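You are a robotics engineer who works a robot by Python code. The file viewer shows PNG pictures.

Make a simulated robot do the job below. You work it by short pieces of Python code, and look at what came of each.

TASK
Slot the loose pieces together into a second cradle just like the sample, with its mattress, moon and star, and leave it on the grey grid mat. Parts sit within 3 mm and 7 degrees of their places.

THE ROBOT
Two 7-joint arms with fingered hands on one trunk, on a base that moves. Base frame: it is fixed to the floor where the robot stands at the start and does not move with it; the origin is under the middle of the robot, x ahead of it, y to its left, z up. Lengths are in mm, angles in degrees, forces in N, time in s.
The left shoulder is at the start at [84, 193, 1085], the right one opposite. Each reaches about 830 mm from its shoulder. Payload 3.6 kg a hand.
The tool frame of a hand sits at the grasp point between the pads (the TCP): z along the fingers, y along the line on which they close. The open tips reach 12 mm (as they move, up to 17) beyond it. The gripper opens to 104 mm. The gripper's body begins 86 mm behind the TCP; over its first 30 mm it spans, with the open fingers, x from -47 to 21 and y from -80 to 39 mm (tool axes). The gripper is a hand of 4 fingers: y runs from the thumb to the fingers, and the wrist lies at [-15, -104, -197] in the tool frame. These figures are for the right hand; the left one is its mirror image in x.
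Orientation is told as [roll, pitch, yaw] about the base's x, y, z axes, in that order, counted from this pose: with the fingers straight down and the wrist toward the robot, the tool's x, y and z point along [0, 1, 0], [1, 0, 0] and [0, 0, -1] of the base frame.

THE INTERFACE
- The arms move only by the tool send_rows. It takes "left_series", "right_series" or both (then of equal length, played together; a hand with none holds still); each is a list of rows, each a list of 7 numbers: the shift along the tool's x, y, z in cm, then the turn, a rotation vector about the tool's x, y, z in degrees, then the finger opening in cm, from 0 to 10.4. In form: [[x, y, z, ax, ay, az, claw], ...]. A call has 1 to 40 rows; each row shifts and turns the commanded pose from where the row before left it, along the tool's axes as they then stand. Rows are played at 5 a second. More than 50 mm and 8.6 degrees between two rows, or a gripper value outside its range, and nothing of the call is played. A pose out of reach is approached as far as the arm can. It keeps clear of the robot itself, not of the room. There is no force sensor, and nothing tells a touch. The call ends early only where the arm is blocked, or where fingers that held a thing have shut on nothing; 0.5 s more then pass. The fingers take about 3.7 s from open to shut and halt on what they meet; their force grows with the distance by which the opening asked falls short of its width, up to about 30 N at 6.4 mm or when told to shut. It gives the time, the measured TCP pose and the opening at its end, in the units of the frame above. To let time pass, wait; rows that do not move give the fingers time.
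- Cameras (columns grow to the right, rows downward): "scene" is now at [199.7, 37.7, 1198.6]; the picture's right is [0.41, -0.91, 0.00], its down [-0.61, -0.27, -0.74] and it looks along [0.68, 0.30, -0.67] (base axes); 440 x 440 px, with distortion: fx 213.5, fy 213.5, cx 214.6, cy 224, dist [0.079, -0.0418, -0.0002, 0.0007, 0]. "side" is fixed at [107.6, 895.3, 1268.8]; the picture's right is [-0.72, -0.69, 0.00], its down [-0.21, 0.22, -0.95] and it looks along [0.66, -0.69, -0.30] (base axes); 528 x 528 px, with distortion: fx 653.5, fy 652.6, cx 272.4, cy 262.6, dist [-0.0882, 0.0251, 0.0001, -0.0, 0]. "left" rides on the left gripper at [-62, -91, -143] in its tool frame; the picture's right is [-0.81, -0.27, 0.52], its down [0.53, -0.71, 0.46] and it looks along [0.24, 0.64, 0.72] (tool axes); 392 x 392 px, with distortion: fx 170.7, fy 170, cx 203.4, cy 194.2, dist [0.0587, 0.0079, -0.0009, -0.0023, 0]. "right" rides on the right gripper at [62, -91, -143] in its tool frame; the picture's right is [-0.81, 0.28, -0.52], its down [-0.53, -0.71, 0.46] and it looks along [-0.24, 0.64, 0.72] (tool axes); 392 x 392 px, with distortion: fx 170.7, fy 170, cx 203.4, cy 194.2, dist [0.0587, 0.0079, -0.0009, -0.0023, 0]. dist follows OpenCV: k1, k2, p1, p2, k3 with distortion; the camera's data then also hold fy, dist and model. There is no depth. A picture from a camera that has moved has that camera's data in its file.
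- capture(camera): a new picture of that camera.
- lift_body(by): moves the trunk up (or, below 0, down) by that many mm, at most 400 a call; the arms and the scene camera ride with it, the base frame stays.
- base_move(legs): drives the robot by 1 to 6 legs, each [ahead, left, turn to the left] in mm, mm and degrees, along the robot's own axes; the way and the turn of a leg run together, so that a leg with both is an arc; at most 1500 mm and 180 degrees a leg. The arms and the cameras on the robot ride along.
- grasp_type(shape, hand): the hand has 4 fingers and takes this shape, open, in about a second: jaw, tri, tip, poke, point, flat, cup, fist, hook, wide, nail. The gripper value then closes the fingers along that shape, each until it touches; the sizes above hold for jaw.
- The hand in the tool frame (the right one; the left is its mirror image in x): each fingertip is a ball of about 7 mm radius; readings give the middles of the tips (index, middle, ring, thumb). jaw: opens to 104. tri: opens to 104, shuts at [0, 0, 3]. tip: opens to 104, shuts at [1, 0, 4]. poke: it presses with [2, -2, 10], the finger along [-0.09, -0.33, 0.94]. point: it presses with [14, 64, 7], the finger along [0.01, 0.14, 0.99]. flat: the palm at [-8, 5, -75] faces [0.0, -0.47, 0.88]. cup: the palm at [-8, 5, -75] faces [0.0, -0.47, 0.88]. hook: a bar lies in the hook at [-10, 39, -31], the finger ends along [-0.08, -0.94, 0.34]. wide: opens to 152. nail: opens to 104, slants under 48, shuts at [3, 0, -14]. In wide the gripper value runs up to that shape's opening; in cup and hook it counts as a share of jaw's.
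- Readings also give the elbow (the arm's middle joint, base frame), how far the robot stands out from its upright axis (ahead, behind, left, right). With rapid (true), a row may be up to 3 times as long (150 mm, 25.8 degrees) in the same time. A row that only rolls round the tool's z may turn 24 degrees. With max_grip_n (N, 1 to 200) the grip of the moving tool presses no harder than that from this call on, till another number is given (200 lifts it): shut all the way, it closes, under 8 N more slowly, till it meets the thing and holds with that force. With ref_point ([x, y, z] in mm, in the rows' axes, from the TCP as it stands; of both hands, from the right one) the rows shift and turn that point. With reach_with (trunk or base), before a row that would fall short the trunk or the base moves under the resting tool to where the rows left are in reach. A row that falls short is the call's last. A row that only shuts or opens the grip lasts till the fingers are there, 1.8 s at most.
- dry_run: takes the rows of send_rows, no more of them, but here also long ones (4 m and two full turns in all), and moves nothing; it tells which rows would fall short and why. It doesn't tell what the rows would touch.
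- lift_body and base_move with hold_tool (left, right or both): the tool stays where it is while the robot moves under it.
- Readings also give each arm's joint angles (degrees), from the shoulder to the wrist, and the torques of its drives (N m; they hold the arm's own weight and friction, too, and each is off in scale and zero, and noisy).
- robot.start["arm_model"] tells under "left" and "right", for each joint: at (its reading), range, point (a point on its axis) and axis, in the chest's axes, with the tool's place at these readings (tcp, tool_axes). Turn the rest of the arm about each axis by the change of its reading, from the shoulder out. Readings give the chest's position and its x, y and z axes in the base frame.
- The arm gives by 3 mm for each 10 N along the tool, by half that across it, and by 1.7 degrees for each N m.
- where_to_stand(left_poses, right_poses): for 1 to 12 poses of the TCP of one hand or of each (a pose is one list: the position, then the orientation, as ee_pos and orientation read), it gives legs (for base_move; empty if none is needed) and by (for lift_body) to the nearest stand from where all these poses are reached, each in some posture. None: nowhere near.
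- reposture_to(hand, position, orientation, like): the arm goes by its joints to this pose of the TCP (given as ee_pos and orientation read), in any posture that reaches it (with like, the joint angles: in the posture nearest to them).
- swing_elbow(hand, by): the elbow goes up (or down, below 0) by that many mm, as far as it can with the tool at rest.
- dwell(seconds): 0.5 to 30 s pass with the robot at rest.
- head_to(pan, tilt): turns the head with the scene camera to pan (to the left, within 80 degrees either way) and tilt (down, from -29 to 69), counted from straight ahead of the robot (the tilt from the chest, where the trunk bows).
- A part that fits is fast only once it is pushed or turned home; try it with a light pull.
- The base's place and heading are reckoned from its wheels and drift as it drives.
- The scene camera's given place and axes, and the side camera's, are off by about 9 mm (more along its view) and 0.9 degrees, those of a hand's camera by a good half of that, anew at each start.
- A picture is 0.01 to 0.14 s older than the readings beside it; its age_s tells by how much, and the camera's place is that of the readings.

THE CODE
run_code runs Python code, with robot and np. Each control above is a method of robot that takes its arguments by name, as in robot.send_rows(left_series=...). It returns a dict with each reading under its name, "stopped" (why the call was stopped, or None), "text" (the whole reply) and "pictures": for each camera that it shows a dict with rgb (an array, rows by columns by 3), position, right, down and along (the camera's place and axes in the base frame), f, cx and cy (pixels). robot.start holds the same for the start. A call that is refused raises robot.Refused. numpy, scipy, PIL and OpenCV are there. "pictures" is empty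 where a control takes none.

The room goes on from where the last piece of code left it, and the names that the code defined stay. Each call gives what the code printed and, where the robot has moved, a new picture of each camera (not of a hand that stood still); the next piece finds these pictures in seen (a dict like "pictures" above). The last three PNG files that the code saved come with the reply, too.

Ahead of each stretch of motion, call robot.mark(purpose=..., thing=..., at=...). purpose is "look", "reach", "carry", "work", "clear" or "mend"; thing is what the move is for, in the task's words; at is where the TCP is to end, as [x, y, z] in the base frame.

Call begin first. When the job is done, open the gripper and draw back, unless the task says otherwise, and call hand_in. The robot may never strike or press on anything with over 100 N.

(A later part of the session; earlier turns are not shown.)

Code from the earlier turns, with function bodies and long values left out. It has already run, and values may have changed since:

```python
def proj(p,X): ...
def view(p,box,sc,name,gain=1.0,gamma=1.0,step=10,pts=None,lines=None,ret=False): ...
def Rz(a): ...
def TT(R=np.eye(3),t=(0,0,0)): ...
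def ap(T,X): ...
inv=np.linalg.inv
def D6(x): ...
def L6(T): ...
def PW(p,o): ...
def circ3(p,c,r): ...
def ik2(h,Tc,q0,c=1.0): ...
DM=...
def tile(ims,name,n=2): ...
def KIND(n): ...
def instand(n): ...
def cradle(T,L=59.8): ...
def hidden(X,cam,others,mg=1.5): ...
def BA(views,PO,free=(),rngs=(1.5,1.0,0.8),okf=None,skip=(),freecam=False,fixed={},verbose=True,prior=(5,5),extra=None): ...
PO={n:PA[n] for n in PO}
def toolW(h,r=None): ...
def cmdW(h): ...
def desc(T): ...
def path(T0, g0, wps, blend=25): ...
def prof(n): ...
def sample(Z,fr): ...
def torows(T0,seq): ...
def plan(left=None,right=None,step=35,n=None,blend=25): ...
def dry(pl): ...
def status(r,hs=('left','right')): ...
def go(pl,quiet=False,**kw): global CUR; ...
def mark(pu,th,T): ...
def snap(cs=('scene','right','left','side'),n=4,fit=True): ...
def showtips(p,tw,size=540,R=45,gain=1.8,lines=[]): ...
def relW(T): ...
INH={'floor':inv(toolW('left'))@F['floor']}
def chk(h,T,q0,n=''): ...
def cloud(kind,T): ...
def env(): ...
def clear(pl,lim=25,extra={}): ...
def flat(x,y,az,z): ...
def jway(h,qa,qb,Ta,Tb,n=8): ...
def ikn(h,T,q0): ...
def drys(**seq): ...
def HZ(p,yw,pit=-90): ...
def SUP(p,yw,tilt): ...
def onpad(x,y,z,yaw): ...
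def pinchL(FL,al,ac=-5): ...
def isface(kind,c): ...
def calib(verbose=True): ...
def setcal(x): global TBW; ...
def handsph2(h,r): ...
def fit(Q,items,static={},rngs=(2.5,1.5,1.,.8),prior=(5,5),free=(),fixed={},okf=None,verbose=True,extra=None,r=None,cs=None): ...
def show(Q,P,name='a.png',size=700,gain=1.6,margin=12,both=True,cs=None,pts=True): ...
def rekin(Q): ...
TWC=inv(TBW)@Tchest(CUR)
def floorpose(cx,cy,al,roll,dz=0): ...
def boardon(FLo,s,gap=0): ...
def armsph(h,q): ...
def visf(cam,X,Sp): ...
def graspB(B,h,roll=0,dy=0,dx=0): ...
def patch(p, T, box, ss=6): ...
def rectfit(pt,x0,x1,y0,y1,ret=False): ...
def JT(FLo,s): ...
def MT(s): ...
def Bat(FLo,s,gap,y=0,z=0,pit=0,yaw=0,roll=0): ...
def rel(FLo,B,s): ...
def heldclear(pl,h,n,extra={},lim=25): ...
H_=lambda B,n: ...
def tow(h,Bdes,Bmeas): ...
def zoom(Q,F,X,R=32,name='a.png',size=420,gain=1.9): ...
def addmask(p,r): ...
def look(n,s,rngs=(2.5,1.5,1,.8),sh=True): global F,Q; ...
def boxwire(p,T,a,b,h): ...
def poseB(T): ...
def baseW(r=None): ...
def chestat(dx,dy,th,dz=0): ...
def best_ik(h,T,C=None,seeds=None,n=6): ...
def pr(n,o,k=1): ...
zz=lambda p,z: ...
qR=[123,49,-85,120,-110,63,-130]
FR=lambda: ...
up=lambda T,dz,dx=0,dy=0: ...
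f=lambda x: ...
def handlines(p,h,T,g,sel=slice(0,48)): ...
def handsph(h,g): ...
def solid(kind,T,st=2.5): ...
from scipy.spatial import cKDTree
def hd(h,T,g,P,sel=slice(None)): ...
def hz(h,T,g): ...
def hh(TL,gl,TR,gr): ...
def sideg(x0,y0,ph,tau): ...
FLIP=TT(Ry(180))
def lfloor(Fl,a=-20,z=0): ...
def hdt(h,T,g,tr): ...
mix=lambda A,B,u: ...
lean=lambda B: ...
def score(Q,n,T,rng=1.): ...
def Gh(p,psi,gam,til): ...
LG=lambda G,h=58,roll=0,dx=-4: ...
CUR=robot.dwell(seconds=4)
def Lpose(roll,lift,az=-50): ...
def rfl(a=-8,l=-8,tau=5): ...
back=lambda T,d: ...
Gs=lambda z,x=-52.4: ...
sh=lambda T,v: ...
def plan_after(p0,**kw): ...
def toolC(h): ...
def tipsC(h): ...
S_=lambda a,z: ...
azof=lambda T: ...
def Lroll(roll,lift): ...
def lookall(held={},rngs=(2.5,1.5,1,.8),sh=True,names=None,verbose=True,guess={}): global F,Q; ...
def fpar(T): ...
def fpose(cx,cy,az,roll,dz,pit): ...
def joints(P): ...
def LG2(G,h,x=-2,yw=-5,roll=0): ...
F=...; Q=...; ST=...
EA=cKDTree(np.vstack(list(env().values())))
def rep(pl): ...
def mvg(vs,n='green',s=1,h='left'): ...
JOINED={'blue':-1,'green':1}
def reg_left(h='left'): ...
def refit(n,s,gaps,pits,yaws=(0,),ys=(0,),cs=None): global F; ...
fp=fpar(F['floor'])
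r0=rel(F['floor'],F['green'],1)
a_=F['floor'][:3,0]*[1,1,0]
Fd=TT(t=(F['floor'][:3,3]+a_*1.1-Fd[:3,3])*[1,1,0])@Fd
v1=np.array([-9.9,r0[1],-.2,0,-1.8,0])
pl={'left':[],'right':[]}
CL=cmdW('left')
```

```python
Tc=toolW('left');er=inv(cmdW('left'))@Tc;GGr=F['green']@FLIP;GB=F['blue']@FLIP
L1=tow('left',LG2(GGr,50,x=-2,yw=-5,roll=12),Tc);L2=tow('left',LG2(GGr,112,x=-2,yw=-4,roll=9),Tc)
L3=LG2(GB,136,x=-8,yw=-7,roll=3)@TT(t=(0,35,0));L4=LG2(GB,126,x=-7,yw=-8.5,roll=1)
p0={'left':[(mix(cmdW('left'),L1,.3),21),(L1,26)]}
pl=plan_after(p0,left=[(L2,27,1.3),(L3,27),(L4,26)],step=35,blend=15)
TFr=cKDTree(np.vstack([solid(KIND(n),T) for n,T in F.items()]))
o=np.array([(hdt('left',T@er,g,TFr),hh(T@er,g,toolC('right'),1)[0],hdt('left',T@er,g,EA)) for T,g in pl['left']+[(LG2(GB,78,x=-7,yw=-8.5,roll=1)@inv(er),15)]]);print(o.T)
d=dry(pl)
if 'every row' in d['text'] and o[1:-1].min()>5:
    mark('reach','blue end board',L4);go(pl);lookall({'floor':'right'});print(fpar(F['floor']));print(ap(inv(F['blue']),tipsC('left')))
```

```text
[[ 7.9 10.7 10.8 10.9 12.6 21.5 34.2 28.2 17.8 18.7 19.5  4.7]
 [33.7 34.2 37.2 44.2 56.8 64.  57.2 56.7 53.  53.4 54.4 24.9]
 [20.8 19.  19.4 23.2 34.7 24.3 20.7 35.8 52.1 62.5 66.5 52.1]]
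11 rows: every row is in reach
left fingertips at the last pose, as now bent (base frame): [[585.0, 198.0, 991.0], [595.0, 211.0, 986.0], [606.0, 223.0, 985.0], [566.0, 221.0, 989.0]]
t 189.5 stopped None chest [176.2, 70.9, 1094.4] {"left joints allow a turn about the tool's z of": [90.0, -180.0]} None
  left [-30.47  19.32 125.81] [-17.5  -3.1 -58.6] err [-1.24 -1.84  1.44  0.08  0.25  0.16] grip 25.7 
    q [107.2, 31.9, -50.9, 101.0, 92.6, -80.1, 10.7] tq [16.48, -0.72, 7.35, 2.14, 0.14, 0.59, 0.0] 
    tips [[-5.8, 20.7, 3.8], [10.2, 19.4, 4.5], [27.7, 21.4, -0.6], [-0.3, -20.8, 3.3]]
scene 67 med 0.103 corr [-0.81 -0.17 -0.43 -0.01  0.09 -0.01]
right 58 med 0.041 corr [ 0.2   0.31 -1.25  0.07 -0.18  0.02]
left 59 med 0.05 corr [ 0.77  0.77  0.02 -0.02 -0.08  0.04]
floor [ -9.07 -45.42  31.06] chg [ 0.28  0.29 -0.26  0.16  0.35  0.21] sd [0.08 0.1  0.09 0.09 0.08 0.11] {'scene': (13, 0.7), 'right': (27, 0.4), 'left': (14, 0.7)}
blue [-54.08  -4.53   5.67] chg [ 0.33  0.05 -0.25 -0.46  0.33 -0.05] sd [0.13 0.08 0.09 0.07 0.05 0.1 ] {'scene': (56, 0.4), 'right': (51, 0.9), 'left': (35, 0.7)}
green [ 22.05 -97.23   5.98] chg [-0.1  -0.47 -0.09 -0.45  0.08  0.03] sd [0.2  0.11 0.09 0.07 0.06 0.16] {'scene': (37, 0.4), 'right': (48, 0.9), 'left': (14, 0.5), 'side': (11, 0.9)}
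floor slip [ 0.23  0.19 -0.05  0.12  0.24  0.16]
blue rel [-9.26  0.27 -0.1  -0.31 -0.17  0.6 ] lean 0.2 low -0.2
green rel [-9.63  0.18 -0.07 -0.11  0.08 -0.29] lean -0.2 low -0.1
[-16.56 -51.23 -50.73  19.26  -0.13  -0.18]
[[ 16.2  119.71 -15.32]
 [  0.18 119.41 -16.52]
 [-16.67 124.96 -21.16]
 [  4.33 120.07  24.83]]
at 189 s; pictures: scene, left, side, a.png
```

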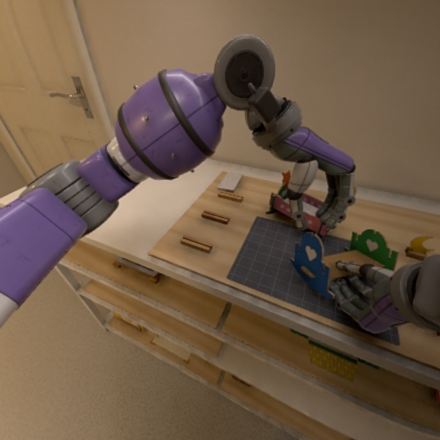

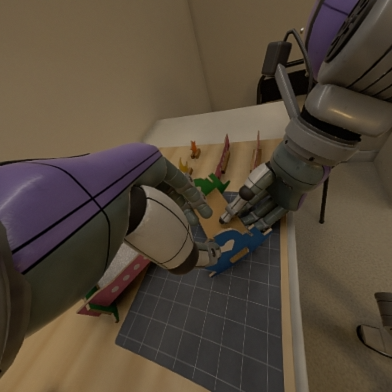

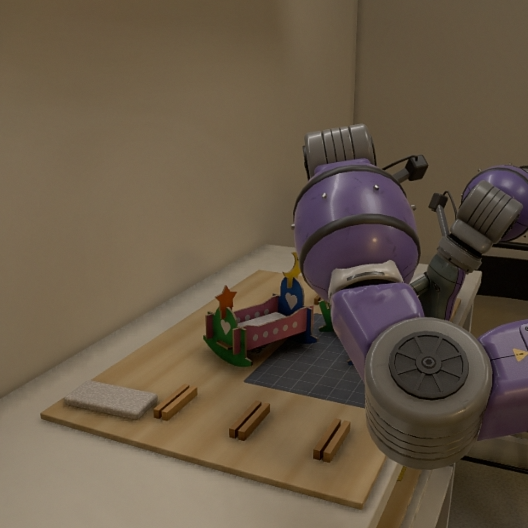

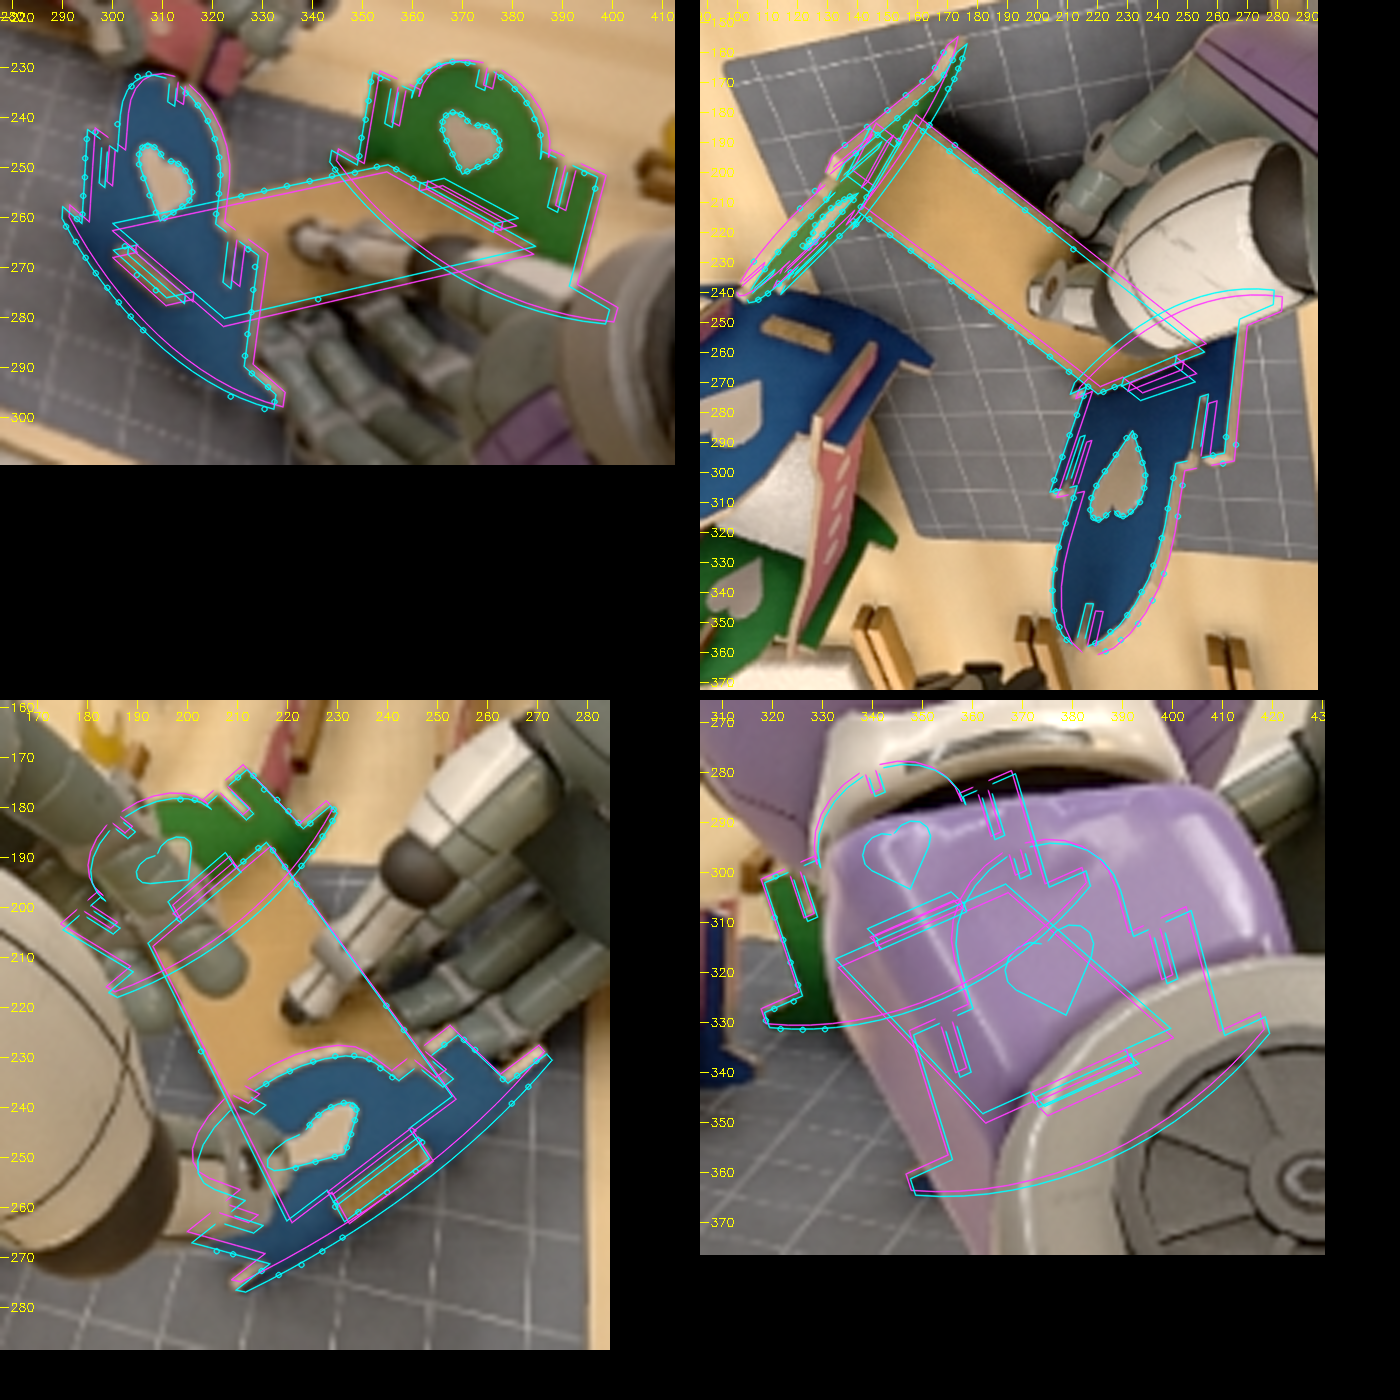

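```python
Tc=toolC('left');GB=F['blue']@FLIP;HB=LG2(GB,78,x=-7,yw=-8.5,roll=1)
Tg=tow('left',HB,Tc);pl=plan(left=[(tow('left',LG2(GB,108,x=-7,yw=-8.5,roll=1),Tc),24),(Tg,14)],step=18,blend=6)
mark('reach','blue end board',Tg);go(pl);lookall({'floor':'right'},sh=False,verbose=False);print(ap(inv(F['blue']),tipsC('left')),L6(inv(HB)@toolC('left')),L6(inv(HB)@toolW('left')))
def tipview(h,ks,R=40,name='a.png',size=600):
    ims=[];tp=tipsC(h)
    for k in ks:
        p=Q[k];c=proj(p,tp.mean(0))[0];rad=R*p['f']/np.linalg.norm(tp.mean(0)-p['position'])*(1+((c-p['cx'])**2).sum()/p['f']**2*.6)
        im=view(p,(c[0]-rad,c[1]-rad,c[0]+rad,c[1]+rad),size/2/rad,'',1.7,.8,lines=[circ3(p,t,7) for t in tp],ret=True)[:size,:size];o=np.zeros((size,size,3),np.uint8);o[:im.shape[0],:im.shape[1]]=im;ims.append(o)
    tile(ims,name,len(ims))
tipview('left',('scene','right','left'))
```

```text
t 190.7 stopped None chest [176.2, 70.8, 1094.8] {"left joints allow a turn about the tool's z of": [110.0, -190.0]} None
  left [-37.87   7.72  81.51] [-18.   -2.5 -58.5] err [ 0.38 -1.74  2.08  0.23  0.21  0.31] grip 15.5 
    q [102.9, 32.3, -54.2, 103.8, 89.1, -75.7, 11.3] tq [16.13, -0.2, 7.5, 2.84, 0.07, 0.71, 0.06] 
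    tips [[-6.2, 13.7, 4.5], [11.1, 15.6, 4.2], [26.8, 14.9, -0.7], [0.2, -16.4, 3.3]]
scene 64 med 0.1 corr [-0.58  0.22 -0.2   0.02  0.05 -0.05]
right 45 med 0.028 corr [ 0.39  0.42 -1.22  0.09 -0.21  0.01]
left 56 med 0.037 corr [ 0.47  0.47 -0.16 -0.07  0.05 -0.04]
floor slip [-0.08 -0.16  0.19 -0.07 -0.13 -0.2 ]
blue rel [-9.36  0.36 -0.03 -0.48 -0.19  0.85] lean 0.1 low -0.1
green rel [-9.57  0.26 -0.04 -0.13  0.05 -0.04] lean -0.3 low 0.2
[[ 13.7   73.05 -12.58]
 [ -3.1   73.54 -17.08]
 [-18.67  78.62 -18.8 ]
 [  2.82  74.5   16.2 ]] [ 1.38 -0.    0.28  0.24 -0.22  0.18] [ 1.67  0.79 -0.29  0.15 -0.23  0.21]
at 191 s; pictures: scene, left, side, a.png
```

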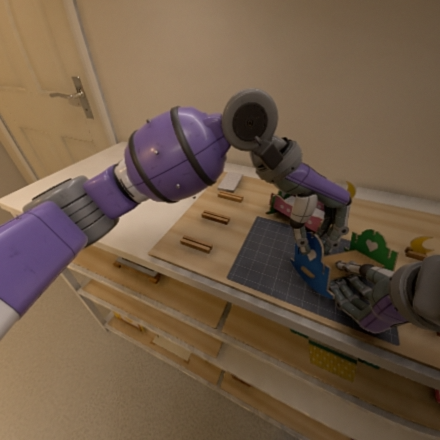

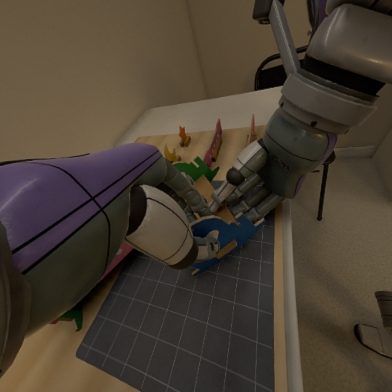

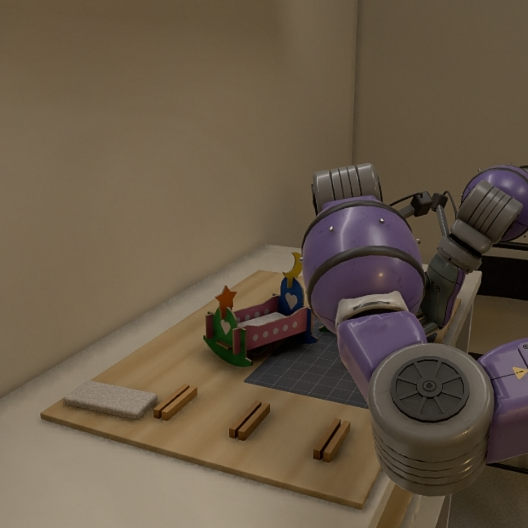

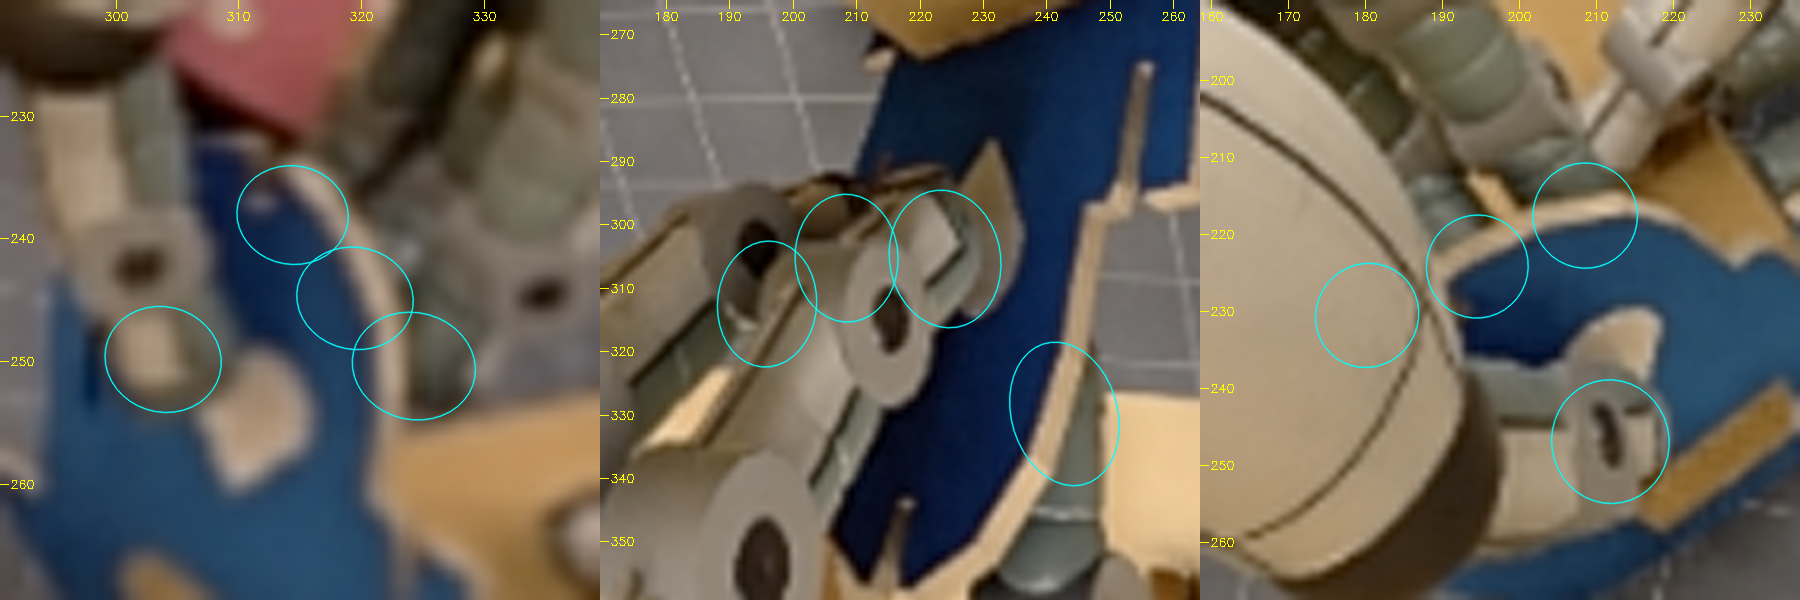

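```python
CL=cmdW('left');go({'left':[(CL,1.)]*3},max_grip_n=8)
lookall({'floor':'right'},verbose=True);INH['blue']=inv(toolC('left'))@F['blue'];print(ap(inv(F['blue']),tipsC('left')),fpar(F['floor']),L6(inv(LG2(F['blue']@FLIP,78,x=-7,yw=-8.5,roll=1))@toolC('left')))
```

```text
t 192.4 stopped None chest [176.2, 70.8, 1094.7] {"left joints allow a turn about the tool's z of": [110.0, -190.0]} None
  left [-37.9    7.63  81.41] [-18.   -2.5 -58.5] err [ 0.34 -1.68  2.2   0.23  0.21  0.31] grip 1.8 
    q [102.8, 32.3, -54.2, 103.8, 89.2, -75.7, 11.3] tq [16.82, -0.6, 7.9, 2.88, 0.09, 0.73, 0.09] 
    tips [[-4.8, 6.9, 4.2], [11.2, 4.4, 2.8], [27.8, 1.2, 0.0], [0.5, -7.5, 1.7]]
scene 64 med 0.095 corr [-1.12 -0.1  -0.36 -0.01  0.12 -0.04]
right 52 med 0.044 corr [ 0.26  0.41 -1.15  0.09 -0.19  0.02]
left 59 med 0.037 corr [ 0.64  0.52 -0.08 -0.09  0.04 -0.03]
floor [ -9.16 -45.34  31.2 ] chg [-0.02  0.05 -0.24 -0.16  0.3   0.89] sd [0.08 0.1  0.08 0.08 0.07 0.11] {'scene': (12, 0.5), 'right': (28, 0.4), 'left': (11, 0.7)}
blue [-55.66  -3.96   6.33] chg [ 1.11  0.29  1.51 -2.02  1.78  0.71] sd [0.12 0.08 0.08 0.07 0.06 0.09] {'scene': (40, 0.4), 'right': (24, 0.4), 'left': (34, 0.6)}
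green [ 22.45 -96.87   5.9 ] chg [-0.78 -0.21  0.07 -0.21  0.44 -0.34] sd [0.22 0.11 0.09 0.07 0.06 0.18] {'scene': (34, 0.7), 'right': (50, 0.7), 'left': (14, 0.5), 'side': (5, 0.9)}
floor slip [-0.07 -0.04 -0.02 -0.22  0.19  0.83]
blue rel [-8.8   0.25  0.    0.03 -2.02  1.82] lean 2.6 low 0.1
green rel [-9.51  0.02 -0.05  0.42  0.08 -0.43] lean 0.0 low -0.0
[[ 11.31  72.93  -4.66]
 [ -4.84  74.74  -5.07]
 [-21.67  77.94  -4.85]
 [  3.54  75.21   8.61]] [-16.49 -51.57 -50.16  19.54  -0.12   0.06] [ 1.32 -1.29  0.93 -1.55  0.67  1.97]
at 192 s; pictures: scene, left, side, a.png
```

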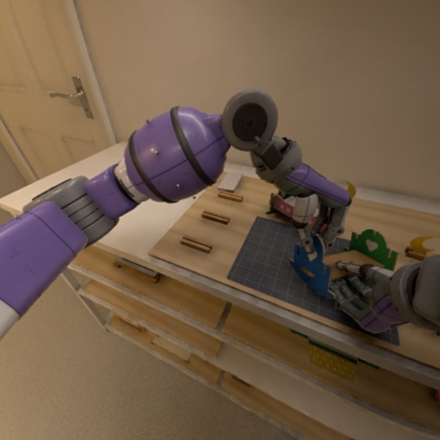

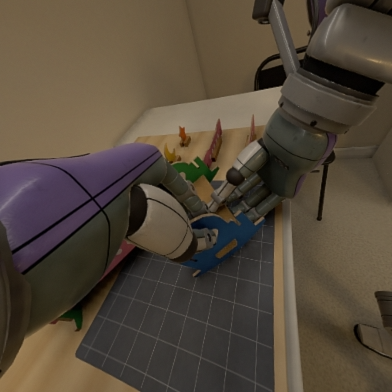

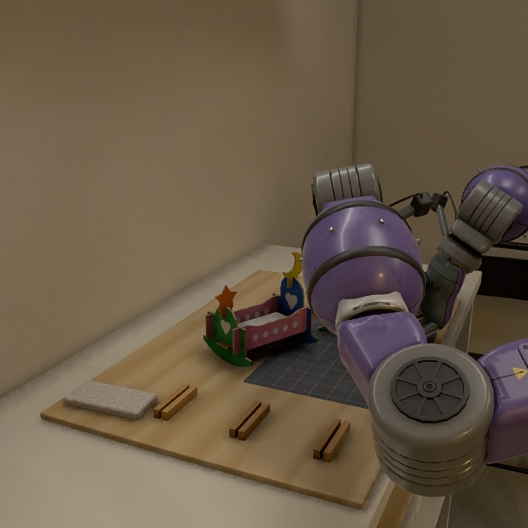

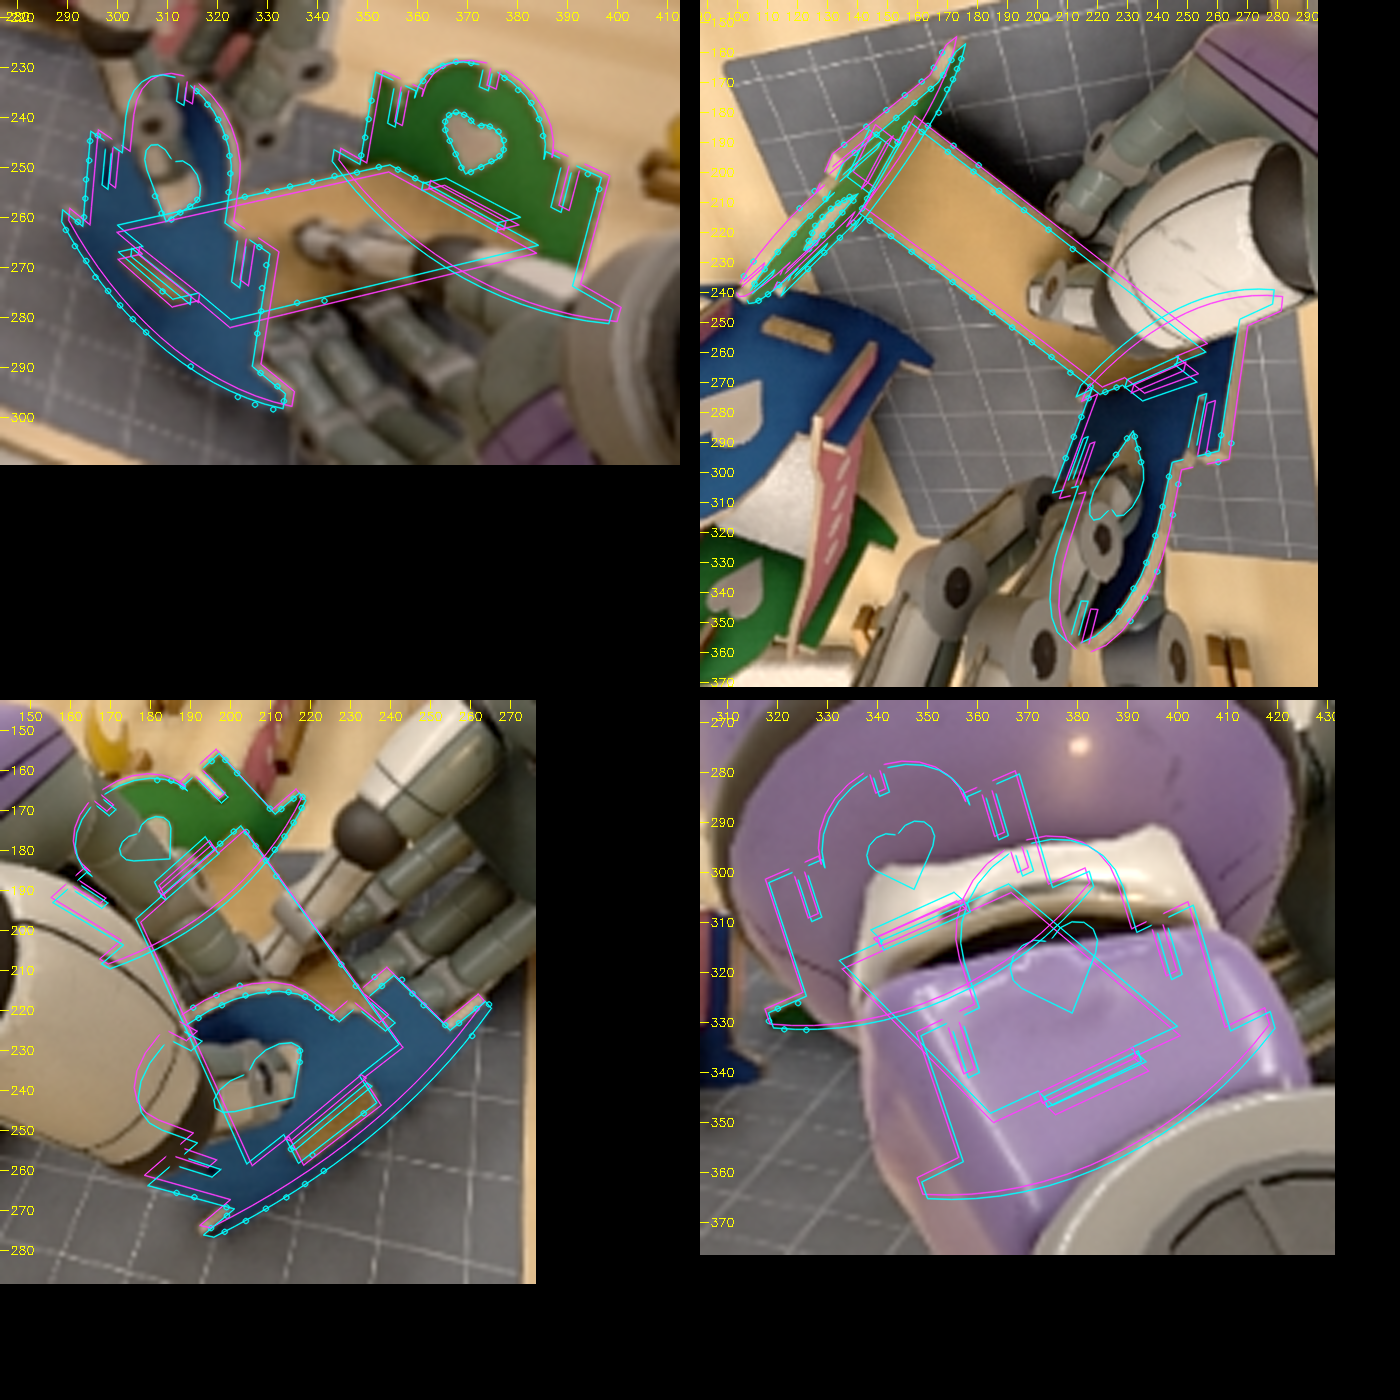

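```python
r0=rel(F['floor'],F['blue'],-1);Bd=JT(F['floor'],-1)@D6(np.array([-9.1,r0[1],r0[2],r0[3],0,.3]))@inv(MT(-1))
C1=tow('left',Bd,F['blue']);C0=cmdW('left');CR=cmdW('right');print(hz('right',toolC('right'),15))
mark('clear','floor board',CR)
go({'left':[(mix(C0,C1,.5),1.),(C1,1.),(C1,1.),(C1,1.),(C1,1.),(C1,1.)],'right':[(CR,1.)]*3+[(CR,15)]*3})
lookall({'blue':'left'},sh=False);print(fpar(F['floor']),ap(inv(F['floor']),tipsC('right')))
```

```text
(4.1, 30)
t 194.7 stopped None chest [176.2, 70.9, 1094.8] {"left joints allow a turn about the tool's z of": [130.0, -200.0], "right joints allow a turn about the tool's z of": [240.0, -80.0]} None
  left [-39.09   8.15  81.81] [-17.7  -4.8 -59. ] err [-0.27 -1.09  1.99  0.22  0.17  0.02] grip 1.8 
    q [101.3, 33.5, -53.2, 105.3, 89.2, -73.9, 10.0] tq [16.25, -0.67, 7.6, 2.85, 0.07, 0.72, 0.11] 
    tips [[-4.8, 6.9, 4.2], [11.2, 4.4, 2.8], [26.9, 1.2, 0.1], [0.5, -7.5, 1.7]]
  right [-27.4  -48.39  38.11] [  24.9   64.1 -116.5] err [ 0.45 -0.64  0.81 -0.17  0.04 -0.07] grip 14.5 
    q [115.7, 48.5, -83.5, 134.7, -121.1, 80.2, 43.8] tq [13.05, 1.01, 7.02, 0.22, -0.47, 0.06, 0.07] 
    tips [[6.2, 14.7, 4.0], [-11.4, 13.9, 4.0], [-26.3, 14.8, 0.2], [0.0, -15.1, 3.3]]
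scene 64 med 0.1 corr [-0.95 -0.35 -0.33 -0.03  0.1  -0.01]
right 53 med 0.042 corr [ 0.36  0.33 -1.25  0.07 -0.21  0.01]
left 60 med 0.039 corr [ 0.93  0.44 -0.68 -0.01 -0.07 -0.09]
floor [ -9.16 -45.35  30.68] chg [ 0.01  0.17 -0.49  2.15  0.25 -0.06] sd [0.08 0.11 0.09 0.09 0.08 0.11] {'scene': (14, 0.5), 'right': (23, 0.3), 'left': (11, 0.9)}
blue [-54.73  -3.42   5.68] chg [-2.25 -0.99  1.52 -0.57  0.22 -1.18] sd [0.13 0.08 0.08 0.07 0.06 0.1 ] {'scene': (40, 0.4), 'right': (25, 0.6), 'left': (34, 0.6)}
green [ 23.25 -96.15   4.84] chg [-1.36 -0.65  0.04 -0.21  0.1  -2.14] sd [0.24 0.13 0.08 0.07 0.06 0.21] {'scene': (37, 0.5), 'right': (53, 0.5), 'left': (6, 0.7)}
blue slip [-2.26 -0.9   1.48 -0.54  0.24 -1.11]
blue rel [-8.23 -0.2   0.01  1.1  -0.17  0.93] lean 0.7 low 0.1
green rel [-9.46  0.27  0.02  0.41  0.03 -0.26] lean 0.2 low 0.2
[-15.43 -51.05 -50.3   17.39   0.33   0.28] [[ -0.07 -15.84 -10.5 ]
 [-17.49 -15.05 -12.99]
 [-32.19 -18.33 -16.26]
 [-11.59 -12.97  17.54]]
at 195 s; pictures: scene, right, side
```

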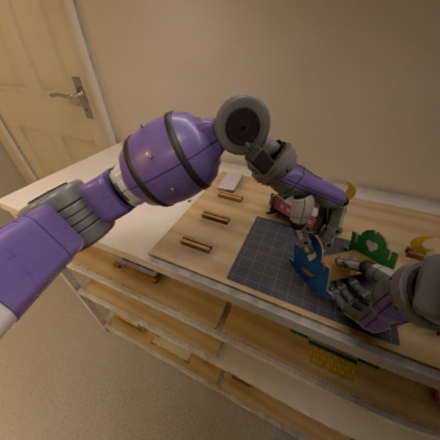

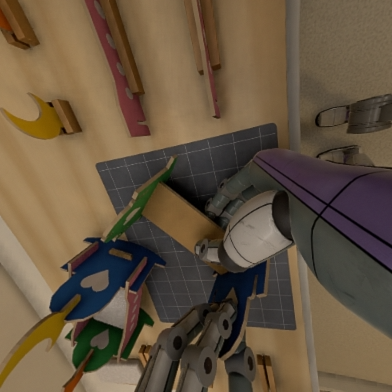

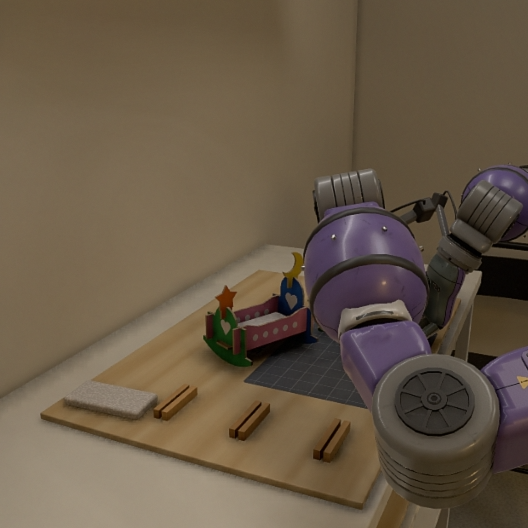

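```python
print('TCP in floor',inv(INH['floor'])[:3,3])
fp=fpar(F['floor']);F0=floorpose(*fp[:3],0)
def railat(Fl,side,dz=0,da=0,dl=0,tilt=0): return Fl@TT(np.array([[-1,0,0],[0,0,1],[0,1,0.]]).T,(da,side*32.15+dl,dz+DM['hs']-DM['rh']-DM['mz']))@TT(Rz(tilt))
def RG(R,h=26.5,x=-8,yw=6,roll=5): return LG2(R,h,x=x,yw=yw,roll=roll)@TT(t=(0,.6,0))
RBg=PO['railB']@FLIP;RAg=PO['railA']@FLIP;print(RBg.round(2))
BL0=Bat(F0,-1,-9.6);TL0=BL0@inv(INH['blue']);pr('left level',best_ik('left',TL0,None,[CUR['left_joint angles']]))
for n,T in(('B',RG(RBg)),('A',RG(RAg)),('near',RG(railat(F0,-1),yw=9)),('near hi',RG(railat(F0,-1,42),yw=9)),('far',RG(railat(F0,1),yw=9)),('far hi',RG(railat(F0,1,42),yw=9))):
    pr(n+desc(T),best_ik('right',T,None,[qR]));print('     hh',hh(TL0,1,T,15),'env',hdt('right',T,15,EA),'green',hd('right',T,15,solid('green',Bat(F0,1,-9.6))))
for side in(-1,1): print([hd('left',TL0,1,solid('rail',railat(F0,side,dz)))[0] for dz in(0,20,30,38,42)])
Fl=F['floor'];CR=cmdW('right');er=inv(CR)@toolC('right')
R1=sh(CR,-14*Fl[:3,1]-1.5*Fl[:3,2]);R2=up(sh(CR,-45*Fl[:3,1]),6);TRg=RG(RBg,72)
qa=best_ik('right',R2,None,[CUR['right_joint angles']])[0][2];qb=best_ik('right',TRg,None,[qR])[0][2]
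WP=jway('right',qa,qb,R2,TRg,6)
for T in WP: print(desc(T))
```

```text
TCP in floor [ -8.91 -17.73   1.74]
[[  -0.     -0.      1.    -52.1 ]
 [   1.     -0.      0.   -221.73]
 [   0.      1.      0.     -0.37]
 [   0.      0.      0.      1.  ]]
left level err 0 m 27 [119.  35. -74. 117.  78. -67.  22.] el [-170.  368.  201.] wr [-102.   96.  271.]
B[ -51.85 -229.82   26.09] [ 5.24 -0.16  6.08] err 0 m 13 [ 110.   80.  -74.  131. -115.   64. -129.] el [-359. -477.  205.] wr [-153. -274.  221.]
     hh (148.2, (11, 63)) env 7.0 green (80.0, 2)
A[  23.03 -230.27   26.19] [5.3  0.24 6.21] err 0 m 30 [ 117.   69.  -82.  114. -112.   62. -135.] el [-302. -455.  206.] wr [ -76. -274.  222.]
     hh (124.0, (11, 63)) env 7.0 green (93.7, 37)
near[-34.85 -77.52  52.84] [ 5.   0.  48.7] err 0 m 8 [ 124.   56.  -84.  118.  -92.   58. -164.] el [-241. -416.  220.] wr [ -80. -177.  248.]
     hh (4.2, (18, 9)) env 51.7 green (15.1, 30)
near hi[-34.85 -77.52  94.84] [ 5.   0.  48.7] err 0 m 8 [ 119.   54.  -70.  116.  -90.   69. -164.] el [-233. -409.  211.] wr [ -80. -177.  290.]
     hh (5.6, (18, 4)) env 69.6 green (20.9, 24)
far[ 14.62 -36.44  52.84] [ 5.   0.  48.7] err 0 m 6 [ 125.   45.  -86.  105.  -91.   57. -166.] el [-197. -372.  225.] wr [ -30. -136.  248.]
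     hh (11.6, (33, 54)) env 10.2 green (19.4, 24)
far hi[ 14.62 -36.44  94.84] [ 5.   0.  48.7] err 0 m 6 [ 123.   43.  -76.  103.  -90.   66. -166.] el [-193. -366.  223.] wr [ -30. -136.  290.]
     hh (19.1, (30, 38)) env 13.9 green (32.7, 24)
[13.9, 7.2, 4.9, 3.2, 2.9]
[12.4, 3.7, 3.7, 3.7, 3.7]
[-53.93 -82.56  63.71] [ 39.35  54.14 -84.07]
[-51.22 -95.71  67.19] [ 42.27  41.27 -62.21]
[ -51.53 -117.06   68.21] [ 38.86  27.95 -44.72]
[ -52.87 -147.09   68.  ] [ 31.15  15.63 -28.44]
[ -53.43 -185.26   68.41] [ 19.77   5.72 -11.72]
[ -51.96 -230.02   71.59] [ 5.24 -0.16  6.08]
at 195 s; pictures: none, as the robot has not moved
```

```python
RX=-13
Tn=RG(railat(F0,-1),x=RX,yw=10);Tf=RG(railat(F0,1),x=RX,yw=10);TB0=RG(RBg,x=RX)
pre=[R1,R2]+WP+[TB0,up(TB0,60)]
drys(right=pre+[up(Tn,45),Tn])
drys(right=pre+[up(Tf,45),Tf])
Tst=F0@PW((60,0,75),(0,0,92));Tmo=F0@PW((-66,0,95),(0,0,92))
drys(right=pre+[up(Tst,20),Tst]);drys(right=pre+[up(Tmo,20),Tmo])
drys(right=pre+[up(Tf,45),Tf@TT(Rz(-8))]);drys(right=pre+[up(Tf,45),Tf@TT(Rz(-16))])
for e in(.5,2): print(ik2('right',inv(TWC)@Tf,np.array(qR,float),e)[:3],ik2('right',inv(TWC)@Tst,np.array(qR,float),e)[:3])
```

```text
every row is in reach
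    every row is in reach
    every row is in reach
    every row is in reach
    right hand would fall short: row 12 (row 12: joint 7 at its end (1 is at the shoulder); short by 28.0 mm and 5.0 degrees; another posture of the arm reaches the last pose; with reach_with the robot looks for a place from which the rows are in reach)
    right hand would fall short: row 12 (row 12: joint 7 at its end (1 is at the shoulder); short by 36.0 mm and 13.0 degrees; another posture of the arm reaches the last pose; with reach_with the robot looks for a place from which the rows are in reach)
(array([ 123.31,   44.65,  -84.04,  103.63,  -90.84,   58.45, -168.31]), np.float64(0.037782321713422766), np.float64(3.6886020215452504)) (array([ 129.61,   51.37,  -82.69,  107.23,  -92.77,   64.69, -163.35]), np.float64(0.020727658907297424), np.float64(8.647532631796196))
(array([ 123.62,   44.68,  -84.45,  103.76,  -90.87,   58.23, -168.04]), np.float64(0.5880757396267665), np.float64(3.963153310469295)) (array([ 129.73,   51.37,  -82.85,  107.3 ,  -92.81,   64.61, -163.21]), np.float64(0.32574336294931316), np.float64(8.789231695647686))
at 195 s; pictures: scene, side
```

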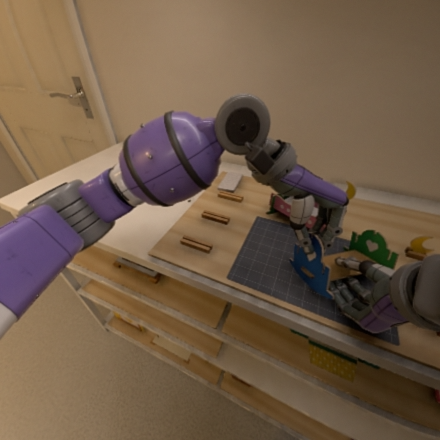

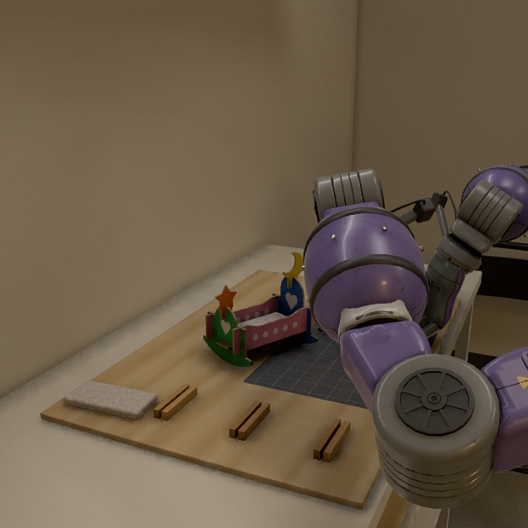

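```python
TRg=RG(RBg,58,x=RX);WP2=[up(T,8,-10,-8) for T in WP[:5]]
r0=rel(F['floor'],F['blue'],-1);CL0=cmdW('left');erL=inv(CL0)@toolC('left')
pr_=plan(right=[(R1,15,2),(R2,17,1.3)]+[(T,20) for T in WP2]+[(TRg,22)],step=38,blend=14)['right'];N=len(pr_);n0=5
us=np.r_[np.zeros(n0),prof(N-n0)];Fa=floorpose(*fp[:4]);ls=[];o=[]
for u,(T,g) in zip(us,pr_):
    Dm=floorpose(*fp[:3],fp[3]*(1-u)-.6*u)@inv(Fa);C=Dm@CL0;ls.append((C,1.));X=np.vstack([solid(KIND(n),Dm@P,4.) for n,P in F.items()])
    o.append((hd('right',T@er,g,X)[0],hdt('right',T@er,g,EA),hz('right',T@er,g)[0],hh(C@erL,1,T@er,g)[0]))
o=np.array(o);print(o.round(0).T,desc(ls[-1][0]));pl={'left':ls,'right':pr_};d=dry(pl)
```

```text
[[  2.   3.  18.  25.  32.  36.  38.  36.  34.  33.  34.  36.  36.  38.  40.  44.  48.  54.  61.  68.  75.  81.  87.  90.  91.]
 [ 38.  38.  37.  32.  25.  22.  21.  20.  21.  18.  16.  15.  14.  14.  16.  17.  19.  22.  26.  27.  25.  23.  22.  21.  21.]
 [  5.   8.  20.  26.  29.  33.  35.  37.  38.  40.  42.  44.  46.  47.  49.  50.  52.  54.  56.  58.  56.  52.  48.  46.  45.]
 [ 28.  35.  44.  50.  52.  54.  57.  58.  60.  63.  68.  73.  78.  85.  93. 101. 110. 121. 132. 141. 151. 154. 157. 160. 160.]] [-57.73  -8.67  81.06] [ -0.08  -2.11 -60.03]
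25 rows: every row is in reach
left fingertips at the last pose, as now bent (base frame): [[561.0, 169.0, 943.0], [569.0, 183.0, 944.0], [577.0, 197.0, 946.0], [553.0, 183.0, 944.0]]
right fingertips at the last pose, as now bent (base frame): [[653.0, -21.0, 922.0], [659.0, -37.0, 920.0], [667.0, -51.0, 923.0], [628.0, -39.0, 922.0]]
at 195 s; pictures: scene, side
```

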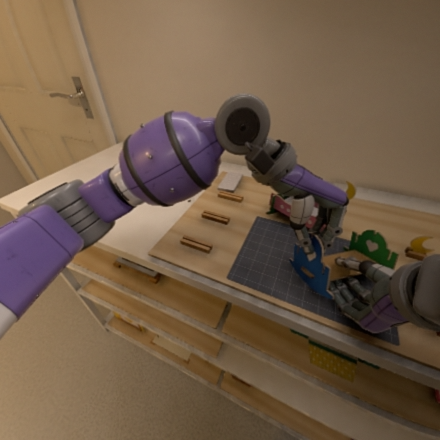

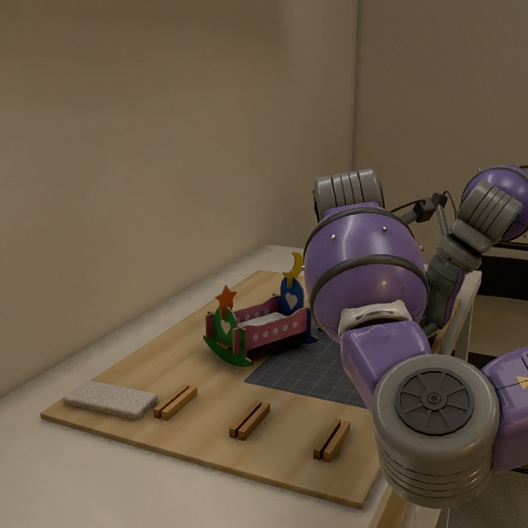

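```python
mark('reach','side rail',TRg);go(pl)
lookall(guess={n:Dm@P for n,P in F.items()});INH['blue']=inv(toolC('left'))@F['blue'];print(fpar(F['floor']))
g=fit(Q,{'railB':RBg},static={k:v for k,v in ST.items() if k!='railB'},okf=instand);RBg=g['railB'];print(ap(inv(RBg),tipsC('right')))
```

```text
t 200.1 stopped None chest [175.9, 70.0, 1095.4] {"left joints allow a turn about the tool's z of": [180.0, -180.0], "right joints allow a turn about the tool's z of": [320.0, -20.0]} None
  left [-59.22  -7.95  79.61] [  0.  -2. -60.] err [-0.93 -1.43  1.4   0.11  0.09 -0.02] grip 0.4 
    q [106.8, 30.8, -59.7, 117.3, 72.9, -78.7, 19.9] tq [15.01, -0.85, 7.83, 1.87, -0.23, 0.7, 0.05] 
    tips [[-6.3, 6.0, 3.8], [11.2, 4.4, 2.8], [27.7, 0.8, 1.3], [-0.2, -9.1, 3.2]]
  right [ -51.64 -233.95   58.31] [ 5.4 -0.2  5.8] err [ 1.04  0.39 -0.65 -0.07  0.16  0.28] grip 21.9 
    q [125.6, 81.0, -84.6, 129.9, -108.3, 65.7, -130.6] tq [9.04, 1.24, 7.6, -0.7, -0.54, -0.69, 0.14] 
    tips [[6.1, 16.9, 4.4], [-12.0, 18.4, 4.9], [-26.6, 17.7, 0.0], [0.5, -18.1, 3.3]]
scene 84 med 0.097 corr [ 0.13  0.11 -0.1   0.01 -0.02 -0.01]
right 44 med 0.027 corr [ 0.22 -0.64 -0.47 -0.15 -0.12 -0.08]
left 76 med 0.063 corr [ 0.77  0.99 -1.55  0.11 -0.05 -0.18]
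floor [-16.9  -50.17  26.49] chg [-1.24 -0.2  -0.48 -0.55 -0.14  0.65] sd [0.09 0.06 0.07 0.09 0.08 0.08] {'scene': (15, 0.3), 'right': (25, 0.2), 'left': (14, 0.5), 'side': (10, 0.8)}
blue [-57.25  -3.43   0.08] chg [ 1.19 -0.57  1.62 -0.23 -1.1   0.2 ] sd [0.15 0.12 0.1  0.1  0.08 0.14] {'scene': (42, 0.4), 'left': (41, 0.5), 'side': (7, 0.6)}
green [ 22.91 -96.11  -0.32] chg [-0.25 -0.39  0.26  1.15  0.69  0.99] sd [0.15 0.09 0.1  0.09 0.1  0.15] {'scene': (37, 0.6), 'right': (33, 0.5), 'left': (7, 0.8), 'side': (27, 1.0)}
blue rel [-7.97  0.09  0.08  0.75 -0.53 -0.82] lean 0.6 low 0.1
green rel [-9.01  0.5  -0.05 -0.03 -0.99 -0.22] lean -0.9 low -0.3
[-16.77 -50.29 -49.56  -0.05  -0.16   0.13]
railB [ -52.23 -221.74   -0.24] chg [-0.    0.13 -0.13  0.25 -0.02 -0.15] sd [0.09 0.25 0.13 0.21 0.09 0.2 ] {'scene': (8, 0.4), 'right': (36, 0.2), 'left': (25, 0.4)}
[[ -3.55  54.7   16.51]
 [-21.28  52.53  19.83]
 [-36.27  56.05  20.64]
 [-12.74  55.19 -17.74]]
at 200 s; pictures: scene, right, left, side, a.png
```

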